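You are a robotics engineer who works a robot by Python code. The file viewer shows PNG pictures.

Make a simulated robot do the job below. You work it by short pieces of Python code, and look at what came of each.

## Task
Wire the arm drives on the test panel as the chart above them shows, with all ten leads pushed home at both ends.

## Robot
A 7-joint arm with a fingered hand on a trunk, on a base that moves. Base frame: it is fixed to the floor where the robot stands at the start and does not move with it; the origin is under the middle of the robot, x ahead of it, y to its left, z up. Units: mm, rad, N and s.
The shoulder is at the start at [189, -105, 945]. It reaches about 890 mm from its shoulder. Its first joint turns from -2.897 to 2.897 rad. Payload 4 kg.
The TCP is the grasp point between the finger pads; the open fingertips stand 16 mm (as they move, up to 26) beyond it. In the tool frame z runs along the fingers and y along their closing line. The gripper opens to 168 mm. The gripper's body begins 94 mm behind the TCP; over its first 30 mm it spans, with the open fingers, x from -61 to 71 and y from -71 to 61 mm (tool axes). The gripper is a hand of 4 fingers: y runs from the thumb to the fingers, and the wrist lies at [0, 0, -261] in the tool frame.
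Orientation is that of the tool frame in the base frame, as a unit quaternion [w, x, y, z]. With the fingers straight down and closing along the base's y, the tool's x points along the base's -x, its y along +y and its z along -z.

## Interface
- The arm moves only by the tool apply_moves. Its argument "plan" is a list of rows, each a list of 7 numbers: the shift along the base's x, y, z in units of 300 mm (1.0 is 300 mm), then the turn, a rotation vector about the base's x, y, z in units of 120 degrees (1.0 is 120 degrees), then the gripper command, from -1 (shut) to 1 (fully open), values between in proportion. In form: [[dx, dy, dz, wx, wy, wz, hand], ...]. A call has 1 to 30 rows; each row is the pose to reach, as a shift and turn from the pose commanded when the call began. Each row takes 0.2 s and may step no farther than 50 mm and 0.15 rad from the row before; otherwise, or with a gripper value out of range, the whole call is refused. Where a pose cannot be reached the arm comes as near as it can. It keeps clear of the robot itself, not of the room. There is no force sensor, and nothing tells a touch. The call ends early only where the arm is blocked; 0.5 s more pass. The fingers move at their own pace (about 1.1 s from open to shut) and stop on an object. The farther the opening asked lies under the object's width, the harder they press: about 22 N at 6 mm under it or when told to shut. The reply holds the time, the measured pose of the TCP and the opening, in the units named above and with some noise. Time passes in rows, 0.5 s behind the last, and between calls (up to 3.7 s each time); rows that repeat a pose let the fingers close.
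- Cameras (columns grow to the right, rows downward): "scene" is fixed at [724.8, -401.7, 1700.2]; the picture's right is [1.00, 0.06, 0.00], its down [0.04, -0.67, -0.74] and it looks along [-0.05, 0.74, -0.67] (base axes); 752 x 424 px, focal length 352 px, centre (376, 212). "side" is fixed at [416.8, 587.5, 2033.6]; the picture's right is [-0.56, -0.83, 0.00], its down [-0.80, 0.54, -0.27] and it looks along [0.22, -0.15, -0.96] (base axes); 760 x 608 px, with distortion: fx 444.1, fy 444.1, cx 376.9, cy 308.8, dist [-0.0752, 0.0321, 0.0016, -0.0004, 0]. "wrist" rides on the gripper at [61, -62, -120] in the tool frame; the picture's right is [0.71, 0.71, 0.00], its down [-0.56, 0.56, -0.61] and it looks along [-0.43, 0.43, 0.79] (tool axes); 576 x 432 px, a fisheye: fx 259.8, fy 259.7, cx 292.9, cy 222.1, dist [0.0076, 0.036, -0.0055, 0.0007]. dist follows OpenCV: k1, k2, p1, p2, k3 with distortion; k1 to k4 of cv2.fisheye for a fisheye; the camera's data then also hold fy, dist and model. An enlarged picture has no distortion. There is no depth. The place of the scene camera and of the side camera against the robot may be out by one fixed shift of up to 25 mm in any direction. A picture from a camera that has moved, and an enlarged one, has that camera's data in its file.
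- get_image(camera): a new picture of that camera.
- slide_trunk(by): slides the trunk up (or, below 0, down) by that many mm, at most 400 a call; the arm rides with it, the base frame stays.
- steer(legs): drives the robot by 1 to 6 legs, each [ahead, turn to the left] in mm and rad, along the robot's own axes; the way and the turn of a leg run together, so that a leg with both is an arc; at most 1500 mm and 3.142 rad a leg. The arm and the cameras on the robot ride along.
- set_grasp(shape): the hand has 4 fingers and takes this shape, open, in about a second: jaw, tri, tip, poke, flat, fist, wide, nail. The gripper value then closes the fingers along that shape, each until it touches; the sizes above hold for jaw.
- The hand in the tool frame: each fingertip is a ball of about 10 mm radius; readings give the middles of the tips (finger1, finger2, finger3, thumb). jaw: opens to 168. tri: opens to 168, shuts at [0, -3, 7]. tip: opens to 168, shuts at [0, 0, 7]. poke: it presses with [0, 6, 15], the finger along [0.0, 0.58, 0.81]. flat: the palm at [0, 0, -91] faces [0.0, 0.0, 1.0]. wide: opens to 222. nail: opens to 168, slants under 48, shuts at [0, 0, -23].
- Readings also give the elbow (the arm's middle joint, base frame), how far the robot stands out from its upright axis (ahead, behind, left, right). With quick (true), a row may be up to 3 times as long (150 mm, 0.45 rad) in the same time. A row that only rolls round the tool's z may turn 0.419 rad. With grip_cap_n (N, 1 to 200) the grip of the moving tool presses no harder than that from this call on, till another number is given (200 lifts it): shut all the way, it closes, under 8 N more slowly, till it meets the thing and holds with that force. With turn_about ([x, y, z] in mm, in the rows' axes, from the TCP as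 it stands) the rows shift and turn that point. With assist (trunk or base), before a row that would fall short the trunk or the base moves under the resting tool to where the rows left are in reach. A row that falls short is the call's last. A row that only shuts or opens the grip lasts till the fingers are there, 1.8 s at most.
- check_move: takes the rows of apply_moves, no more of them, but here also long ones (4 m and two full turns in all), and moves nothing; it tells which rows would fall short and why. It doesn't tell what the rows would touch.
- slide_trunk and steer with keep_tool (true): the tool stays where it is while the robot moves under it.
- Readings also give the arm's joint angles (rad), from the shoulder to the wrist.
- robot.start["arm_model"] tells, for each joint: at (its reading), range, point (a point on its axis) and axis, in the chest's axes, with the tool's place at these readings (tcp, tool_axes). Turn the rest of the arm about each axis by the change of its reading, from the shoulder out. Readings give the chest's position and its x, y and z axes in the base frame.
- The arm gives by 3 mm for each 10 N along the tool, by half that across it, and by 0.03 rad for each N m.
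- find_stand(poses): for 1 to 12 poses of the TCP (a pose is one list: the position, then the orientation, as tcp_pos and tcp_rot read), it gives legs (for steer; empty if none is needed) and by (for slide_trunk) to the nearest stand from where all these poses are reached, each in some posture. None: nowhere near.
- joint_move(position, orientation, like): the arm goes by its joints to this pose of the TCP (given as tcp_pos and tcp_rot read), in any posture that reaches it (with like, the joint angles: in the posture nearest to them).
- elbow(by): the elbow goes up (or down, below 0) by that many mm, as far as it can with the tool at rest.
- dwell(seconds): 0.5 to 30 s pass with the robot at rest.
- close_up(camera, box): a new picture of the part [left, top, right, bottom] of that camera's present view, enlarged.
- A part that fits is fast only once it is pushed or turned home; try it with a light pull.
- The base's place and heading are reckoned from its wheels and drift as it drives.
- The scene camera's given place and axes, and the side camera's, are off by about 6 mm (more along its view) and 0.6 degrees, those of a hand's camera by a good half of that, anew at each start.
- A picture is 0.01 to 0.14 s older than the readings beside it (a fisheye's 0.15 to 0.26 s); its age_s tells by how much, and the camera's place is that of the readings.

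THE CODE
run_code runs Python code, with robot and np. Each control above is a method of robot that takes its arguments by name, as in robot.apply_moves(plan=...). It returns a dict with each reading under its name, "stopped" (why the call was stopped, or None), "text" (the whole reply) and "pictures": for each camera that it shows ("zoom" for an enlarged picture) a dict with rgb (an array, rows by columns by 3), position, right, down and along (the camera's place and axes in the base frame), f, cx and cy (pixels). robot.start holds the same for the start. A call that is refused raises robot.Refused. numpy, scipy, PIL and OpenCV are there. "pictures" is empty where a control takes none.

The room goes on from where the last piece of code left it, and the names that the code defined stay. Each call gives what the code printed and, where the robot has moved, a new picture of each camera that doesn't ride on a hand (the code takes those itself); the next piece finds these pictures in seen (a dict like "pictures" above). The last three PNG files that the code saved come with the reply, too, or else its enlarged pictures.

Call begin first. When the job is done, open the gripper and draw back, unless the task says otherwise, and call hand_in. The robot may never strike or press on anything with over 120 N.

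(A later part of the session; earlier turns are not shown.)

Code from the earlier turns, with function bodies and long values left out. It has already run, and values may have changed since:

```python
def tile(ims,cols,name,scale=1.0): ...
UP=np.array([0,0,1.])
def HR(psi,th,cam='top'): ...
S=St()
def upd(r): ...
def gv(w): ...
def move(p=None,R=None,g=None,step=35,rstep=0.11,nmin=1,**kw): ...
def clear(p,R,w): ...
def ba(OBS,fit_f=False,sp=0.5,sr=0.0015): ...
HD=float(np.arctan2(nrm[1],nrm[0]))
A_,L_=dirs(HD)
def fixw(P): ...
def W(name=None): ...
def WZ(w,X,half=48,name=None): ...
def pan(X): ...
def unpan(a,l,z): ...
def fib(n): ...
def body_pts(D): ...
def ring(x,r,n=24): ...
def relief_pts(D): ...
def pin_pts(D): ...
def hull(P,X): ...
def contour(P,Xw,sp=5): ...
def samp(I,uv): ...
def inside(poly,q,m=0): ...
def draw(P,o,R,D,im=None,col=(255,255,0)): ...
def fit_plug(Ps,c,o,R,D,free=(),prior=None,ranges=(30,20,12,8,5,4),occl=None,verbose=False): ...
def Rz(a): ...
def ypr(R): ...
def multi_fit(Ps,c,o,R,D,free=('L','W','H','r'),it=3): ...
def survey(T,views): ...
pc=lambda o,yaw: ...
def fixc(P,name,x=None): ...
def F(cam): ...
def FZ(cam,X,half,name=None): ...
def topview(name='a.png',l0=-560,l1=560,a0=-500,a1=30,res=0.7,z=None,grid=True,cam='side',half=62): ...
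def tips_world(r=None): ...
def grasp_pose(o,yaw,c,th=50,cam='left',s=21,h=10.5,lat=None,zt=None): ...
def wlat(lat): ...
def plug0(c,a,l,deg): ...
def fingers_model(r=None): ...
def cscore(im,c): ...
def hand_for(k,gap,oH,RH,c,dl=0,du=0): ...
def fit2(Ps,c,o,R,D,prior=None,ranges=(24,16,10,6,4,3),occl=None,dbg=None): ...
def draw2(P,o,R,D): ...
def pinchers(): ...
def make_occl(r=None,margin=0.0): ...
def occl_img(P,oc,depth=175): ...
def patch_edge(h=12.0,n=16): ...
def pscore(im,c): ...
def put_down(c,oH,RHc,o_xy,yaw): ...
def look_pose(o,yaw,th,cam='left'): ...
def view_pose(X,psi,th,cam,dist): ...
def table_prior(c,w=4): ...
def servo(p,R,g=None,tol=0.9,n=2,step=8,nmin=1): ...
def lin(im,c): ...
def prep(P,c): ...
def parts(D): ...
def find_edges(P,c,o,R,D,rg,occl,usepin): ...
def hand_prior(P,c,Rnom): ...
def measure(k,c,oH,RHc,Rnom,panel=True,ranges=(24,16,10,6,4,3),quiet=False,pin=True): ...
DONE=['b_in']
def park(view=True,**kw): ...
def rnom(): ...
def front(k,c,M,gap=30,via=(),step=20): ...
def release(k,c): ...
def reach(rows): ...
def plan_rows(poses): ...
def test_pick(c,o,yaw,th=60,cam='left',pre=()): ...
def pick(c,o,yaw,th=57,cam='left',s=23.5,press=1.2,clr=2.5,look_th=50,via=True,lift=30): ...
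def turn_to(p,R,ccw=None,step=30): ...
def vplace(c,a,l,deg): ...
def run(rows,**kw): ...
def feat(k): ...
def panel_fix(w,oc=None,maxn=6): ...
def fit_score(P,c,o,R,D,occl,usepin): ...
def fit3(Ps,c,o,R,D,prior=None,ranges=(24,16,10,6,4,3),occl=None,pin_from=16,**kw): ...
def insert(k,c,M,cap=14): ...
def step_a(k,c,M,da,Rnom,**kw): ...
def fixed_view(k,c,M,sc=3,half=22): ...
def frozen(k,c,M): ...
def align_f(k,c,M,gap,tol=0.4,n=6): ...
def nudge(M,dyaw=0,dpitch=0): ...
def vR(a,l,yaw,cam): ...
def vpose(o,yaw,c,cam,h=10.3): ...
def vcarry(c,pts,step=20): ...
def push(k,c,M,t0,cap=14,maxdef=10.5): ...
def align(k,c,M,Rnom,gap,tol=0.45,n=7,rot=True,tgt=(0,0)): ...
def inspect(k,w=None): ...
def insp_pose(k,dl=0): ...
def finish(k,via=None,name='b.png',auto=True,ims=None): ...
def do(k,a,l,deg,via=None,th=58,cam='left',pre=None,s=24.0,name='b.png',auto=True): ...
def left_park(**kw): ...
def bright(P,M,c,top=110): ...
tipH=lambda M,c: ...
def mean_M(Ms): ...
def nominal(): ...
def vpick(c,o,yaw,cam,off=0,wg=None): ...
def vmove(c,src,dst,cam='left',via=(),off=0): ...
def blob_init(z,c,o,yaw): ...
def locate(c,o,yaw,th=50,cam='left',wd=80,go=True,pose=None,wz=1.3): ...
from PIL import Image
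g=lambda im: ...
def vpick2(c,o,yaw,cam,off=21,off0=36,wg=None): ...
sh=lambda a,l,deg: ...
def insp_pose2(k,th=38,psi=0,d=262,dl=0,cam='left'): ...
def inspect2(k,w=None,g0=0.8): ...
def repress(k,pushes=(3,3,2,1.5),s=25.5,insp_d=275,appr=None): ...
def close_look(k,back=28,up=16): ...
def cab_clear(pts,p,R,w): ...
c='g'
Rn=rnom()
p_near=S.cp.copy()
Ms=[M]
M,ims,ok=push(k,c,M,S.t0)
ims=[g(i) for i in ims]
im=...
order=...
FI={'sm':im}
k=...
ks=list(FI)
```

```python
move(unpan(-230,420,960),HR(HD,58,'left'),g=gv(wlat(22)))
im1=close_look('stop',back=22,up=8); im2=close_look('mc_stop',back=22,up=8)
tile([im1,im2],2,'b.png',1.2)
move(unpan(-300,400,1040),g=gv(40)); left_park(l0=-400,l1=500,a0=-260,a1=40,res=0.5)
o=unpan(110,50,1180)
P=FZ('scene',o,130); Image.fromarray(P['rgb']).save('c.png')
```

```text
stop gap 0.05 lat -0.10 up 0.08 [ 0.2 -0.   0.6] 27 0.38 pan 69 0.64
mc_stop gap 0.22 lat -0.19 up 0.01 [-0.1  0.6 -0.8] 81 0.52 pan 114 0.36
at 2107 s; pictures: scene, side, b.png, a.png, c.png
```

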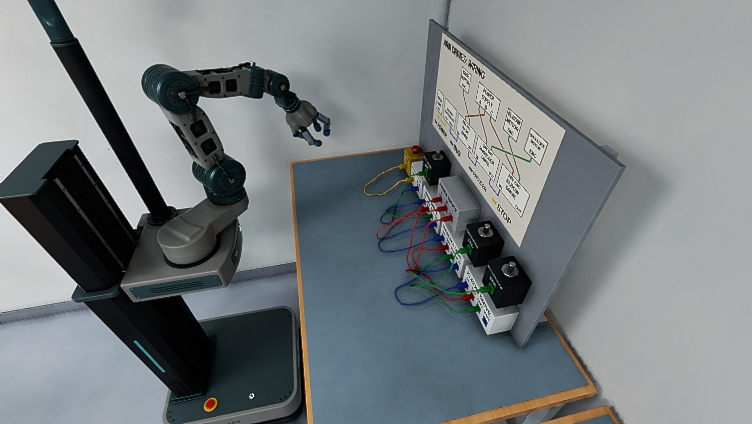

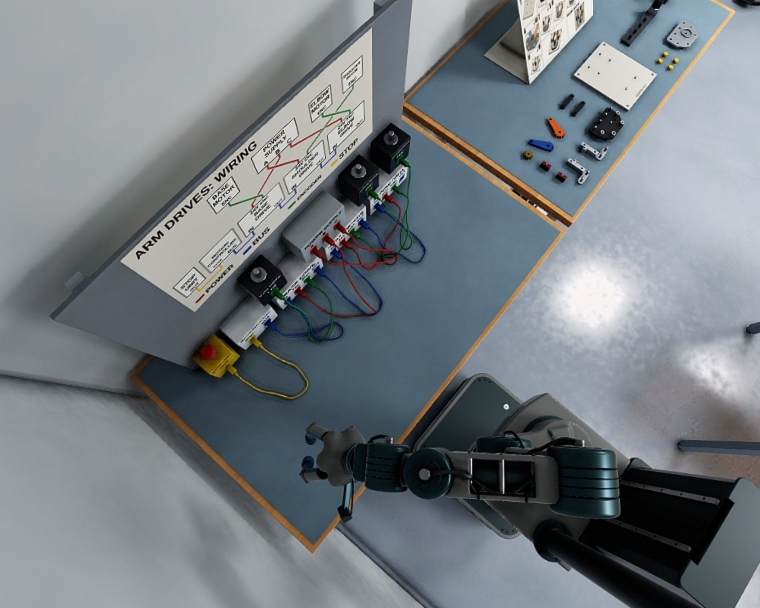

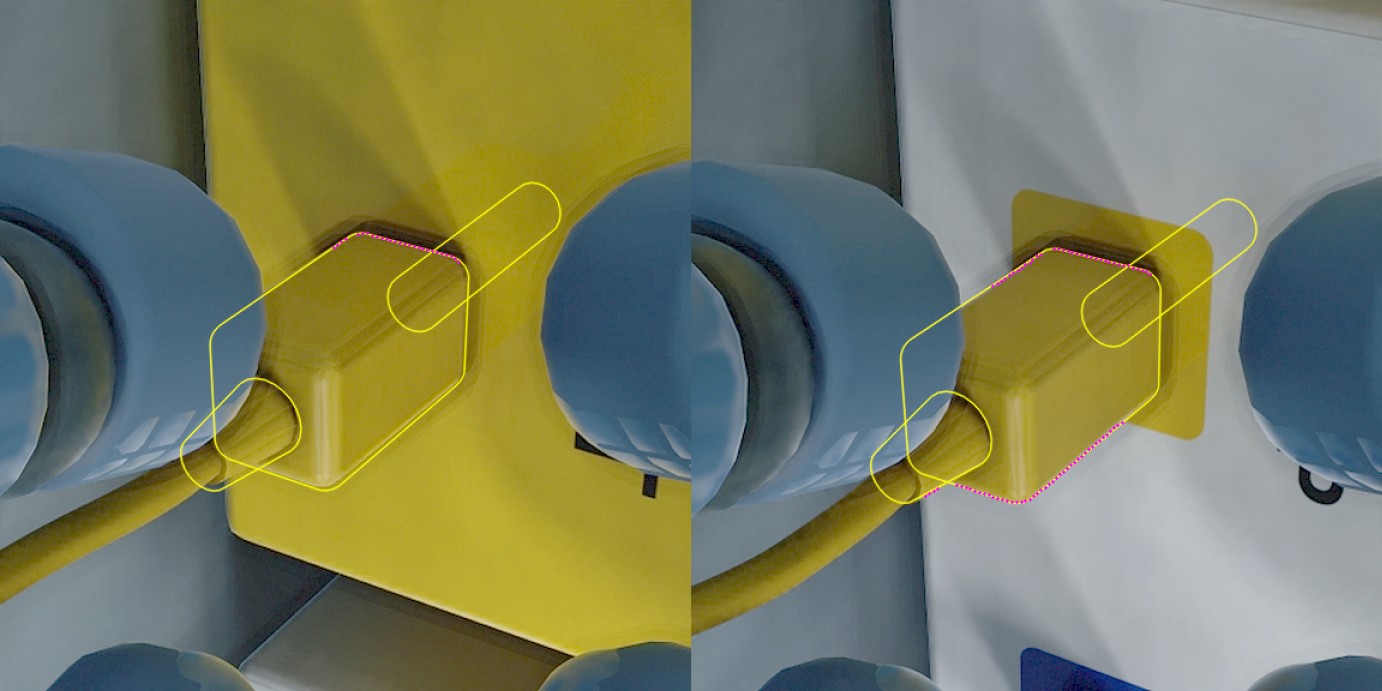

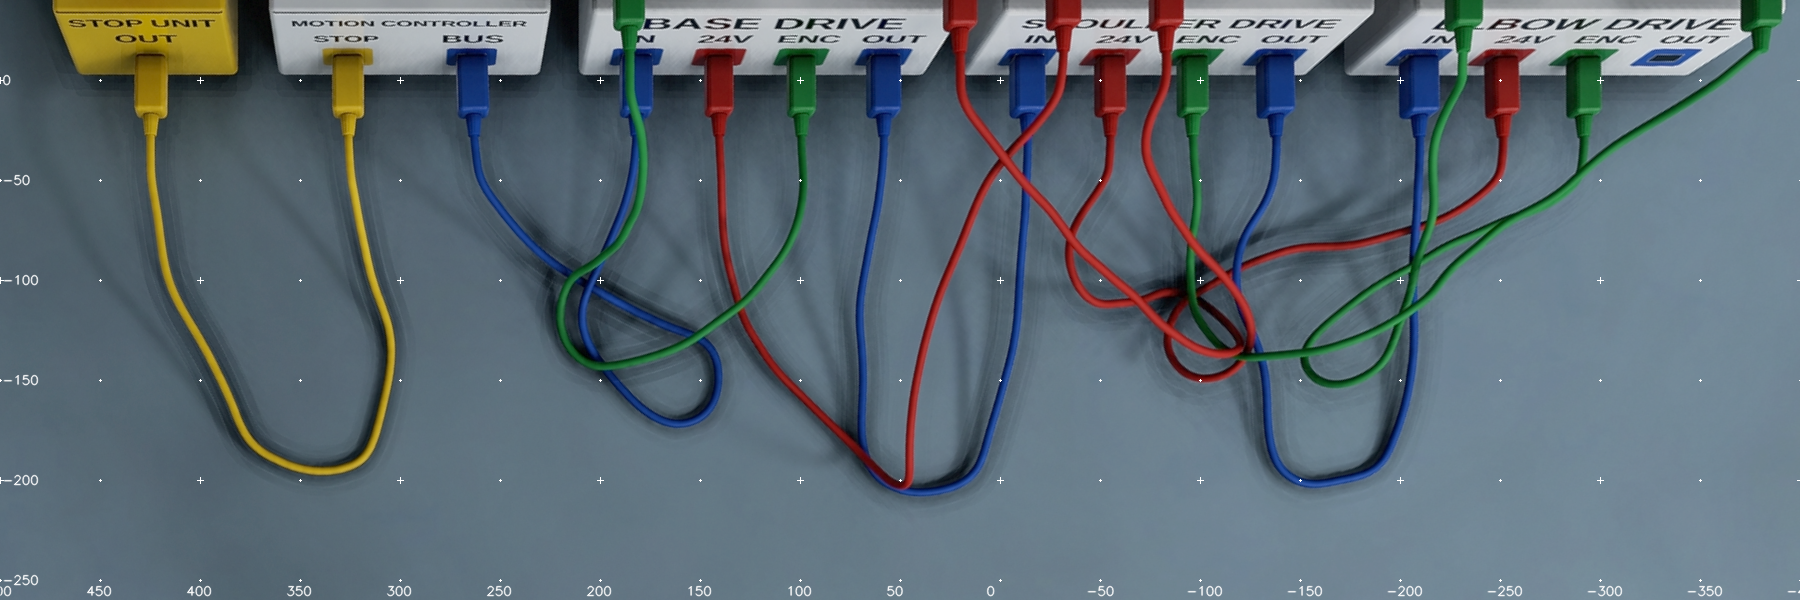

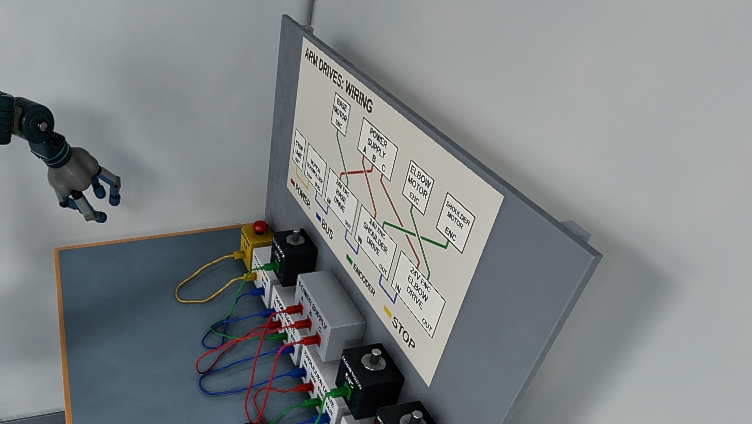

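```python
move(unpan(-380,380,1100),g=1.0,grip_cap_n=200); move(S.cp,g=1.0,nmin=4); upd(robot.dwell(seconds=3))
r1=robot.close_up(camera='side',box=[150,150,300,290])['pictures']['zoom']['rgb']
r2=robot.close_up(camera='side',box=[240,50,390,210])['pictures']['zoom']['rgb']
tile([r1,r2],2,'c.png',1.2)
topview('a.png',l0=-400,l1=500,a0=-260,a1=90,res=0.5,grid=False)
print(S.r['opening'],pan(S.p).round(),len(set(DONE)))
```

```text
167.9 [-380.  381. 1099.] 20
at 2112 s; pictures: scene, side, c.png, a.png
```

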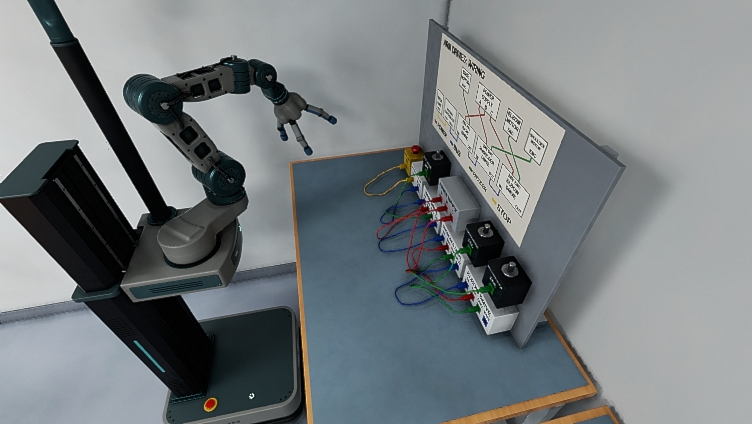

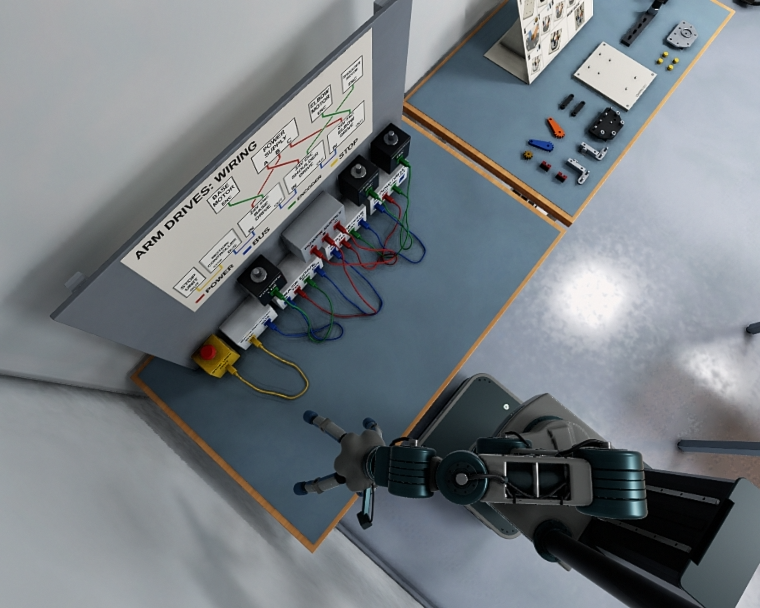

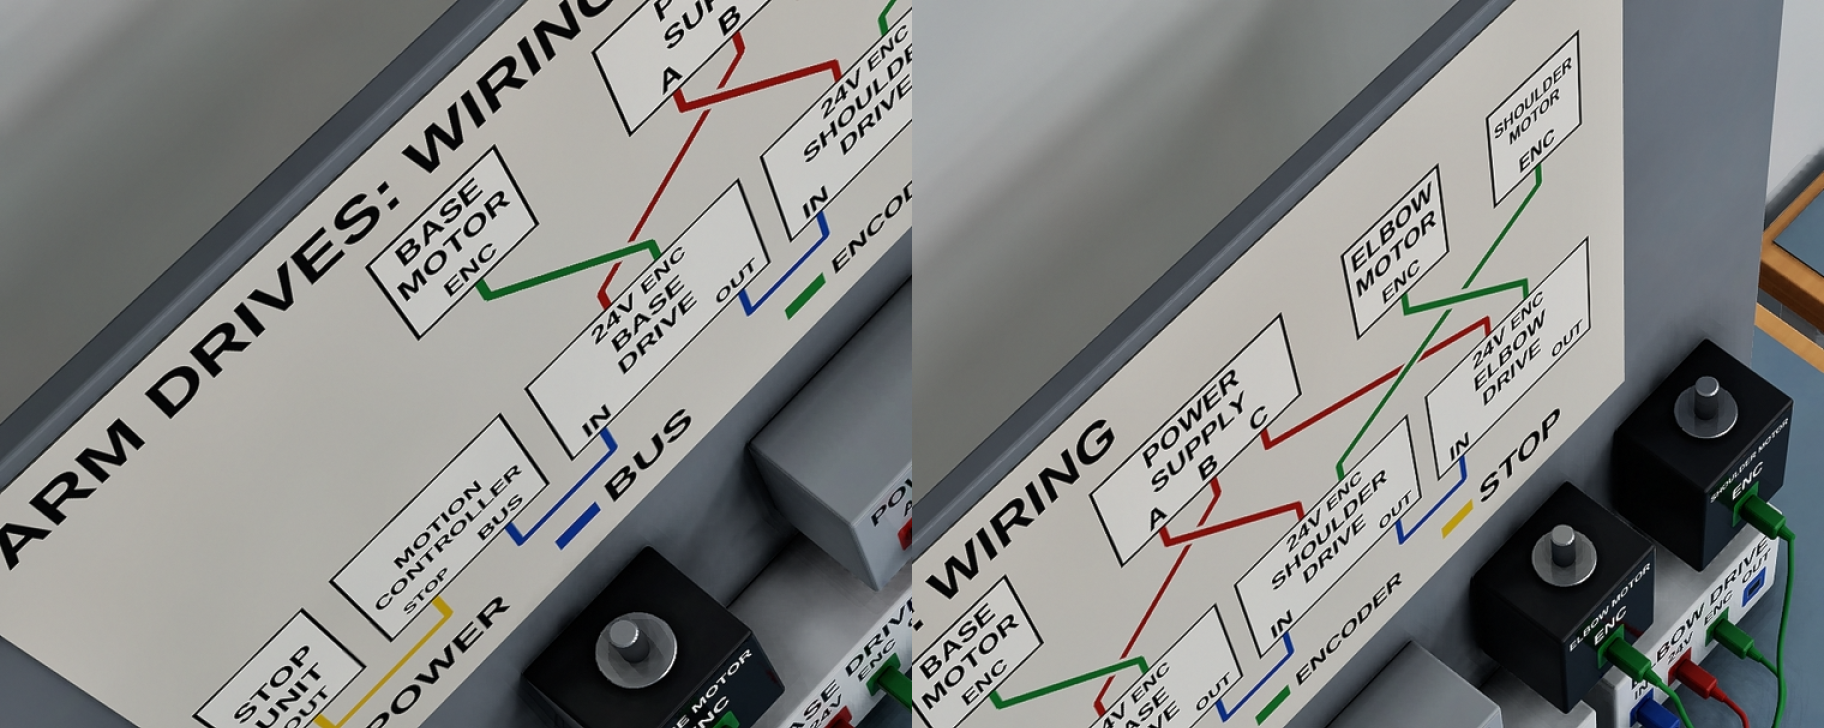

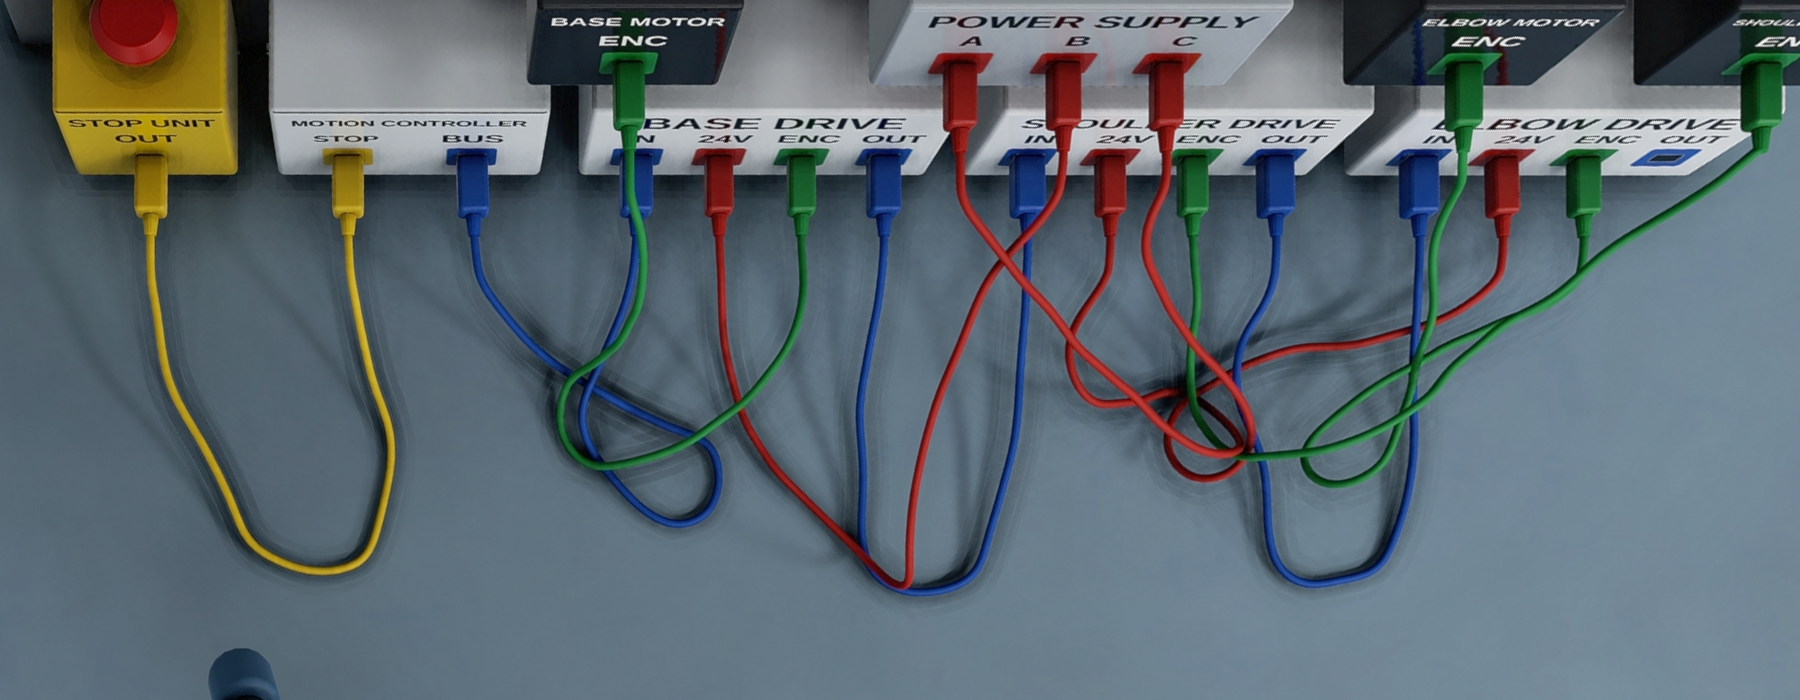

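Request:
hand_in()

```text
Handed in.
```

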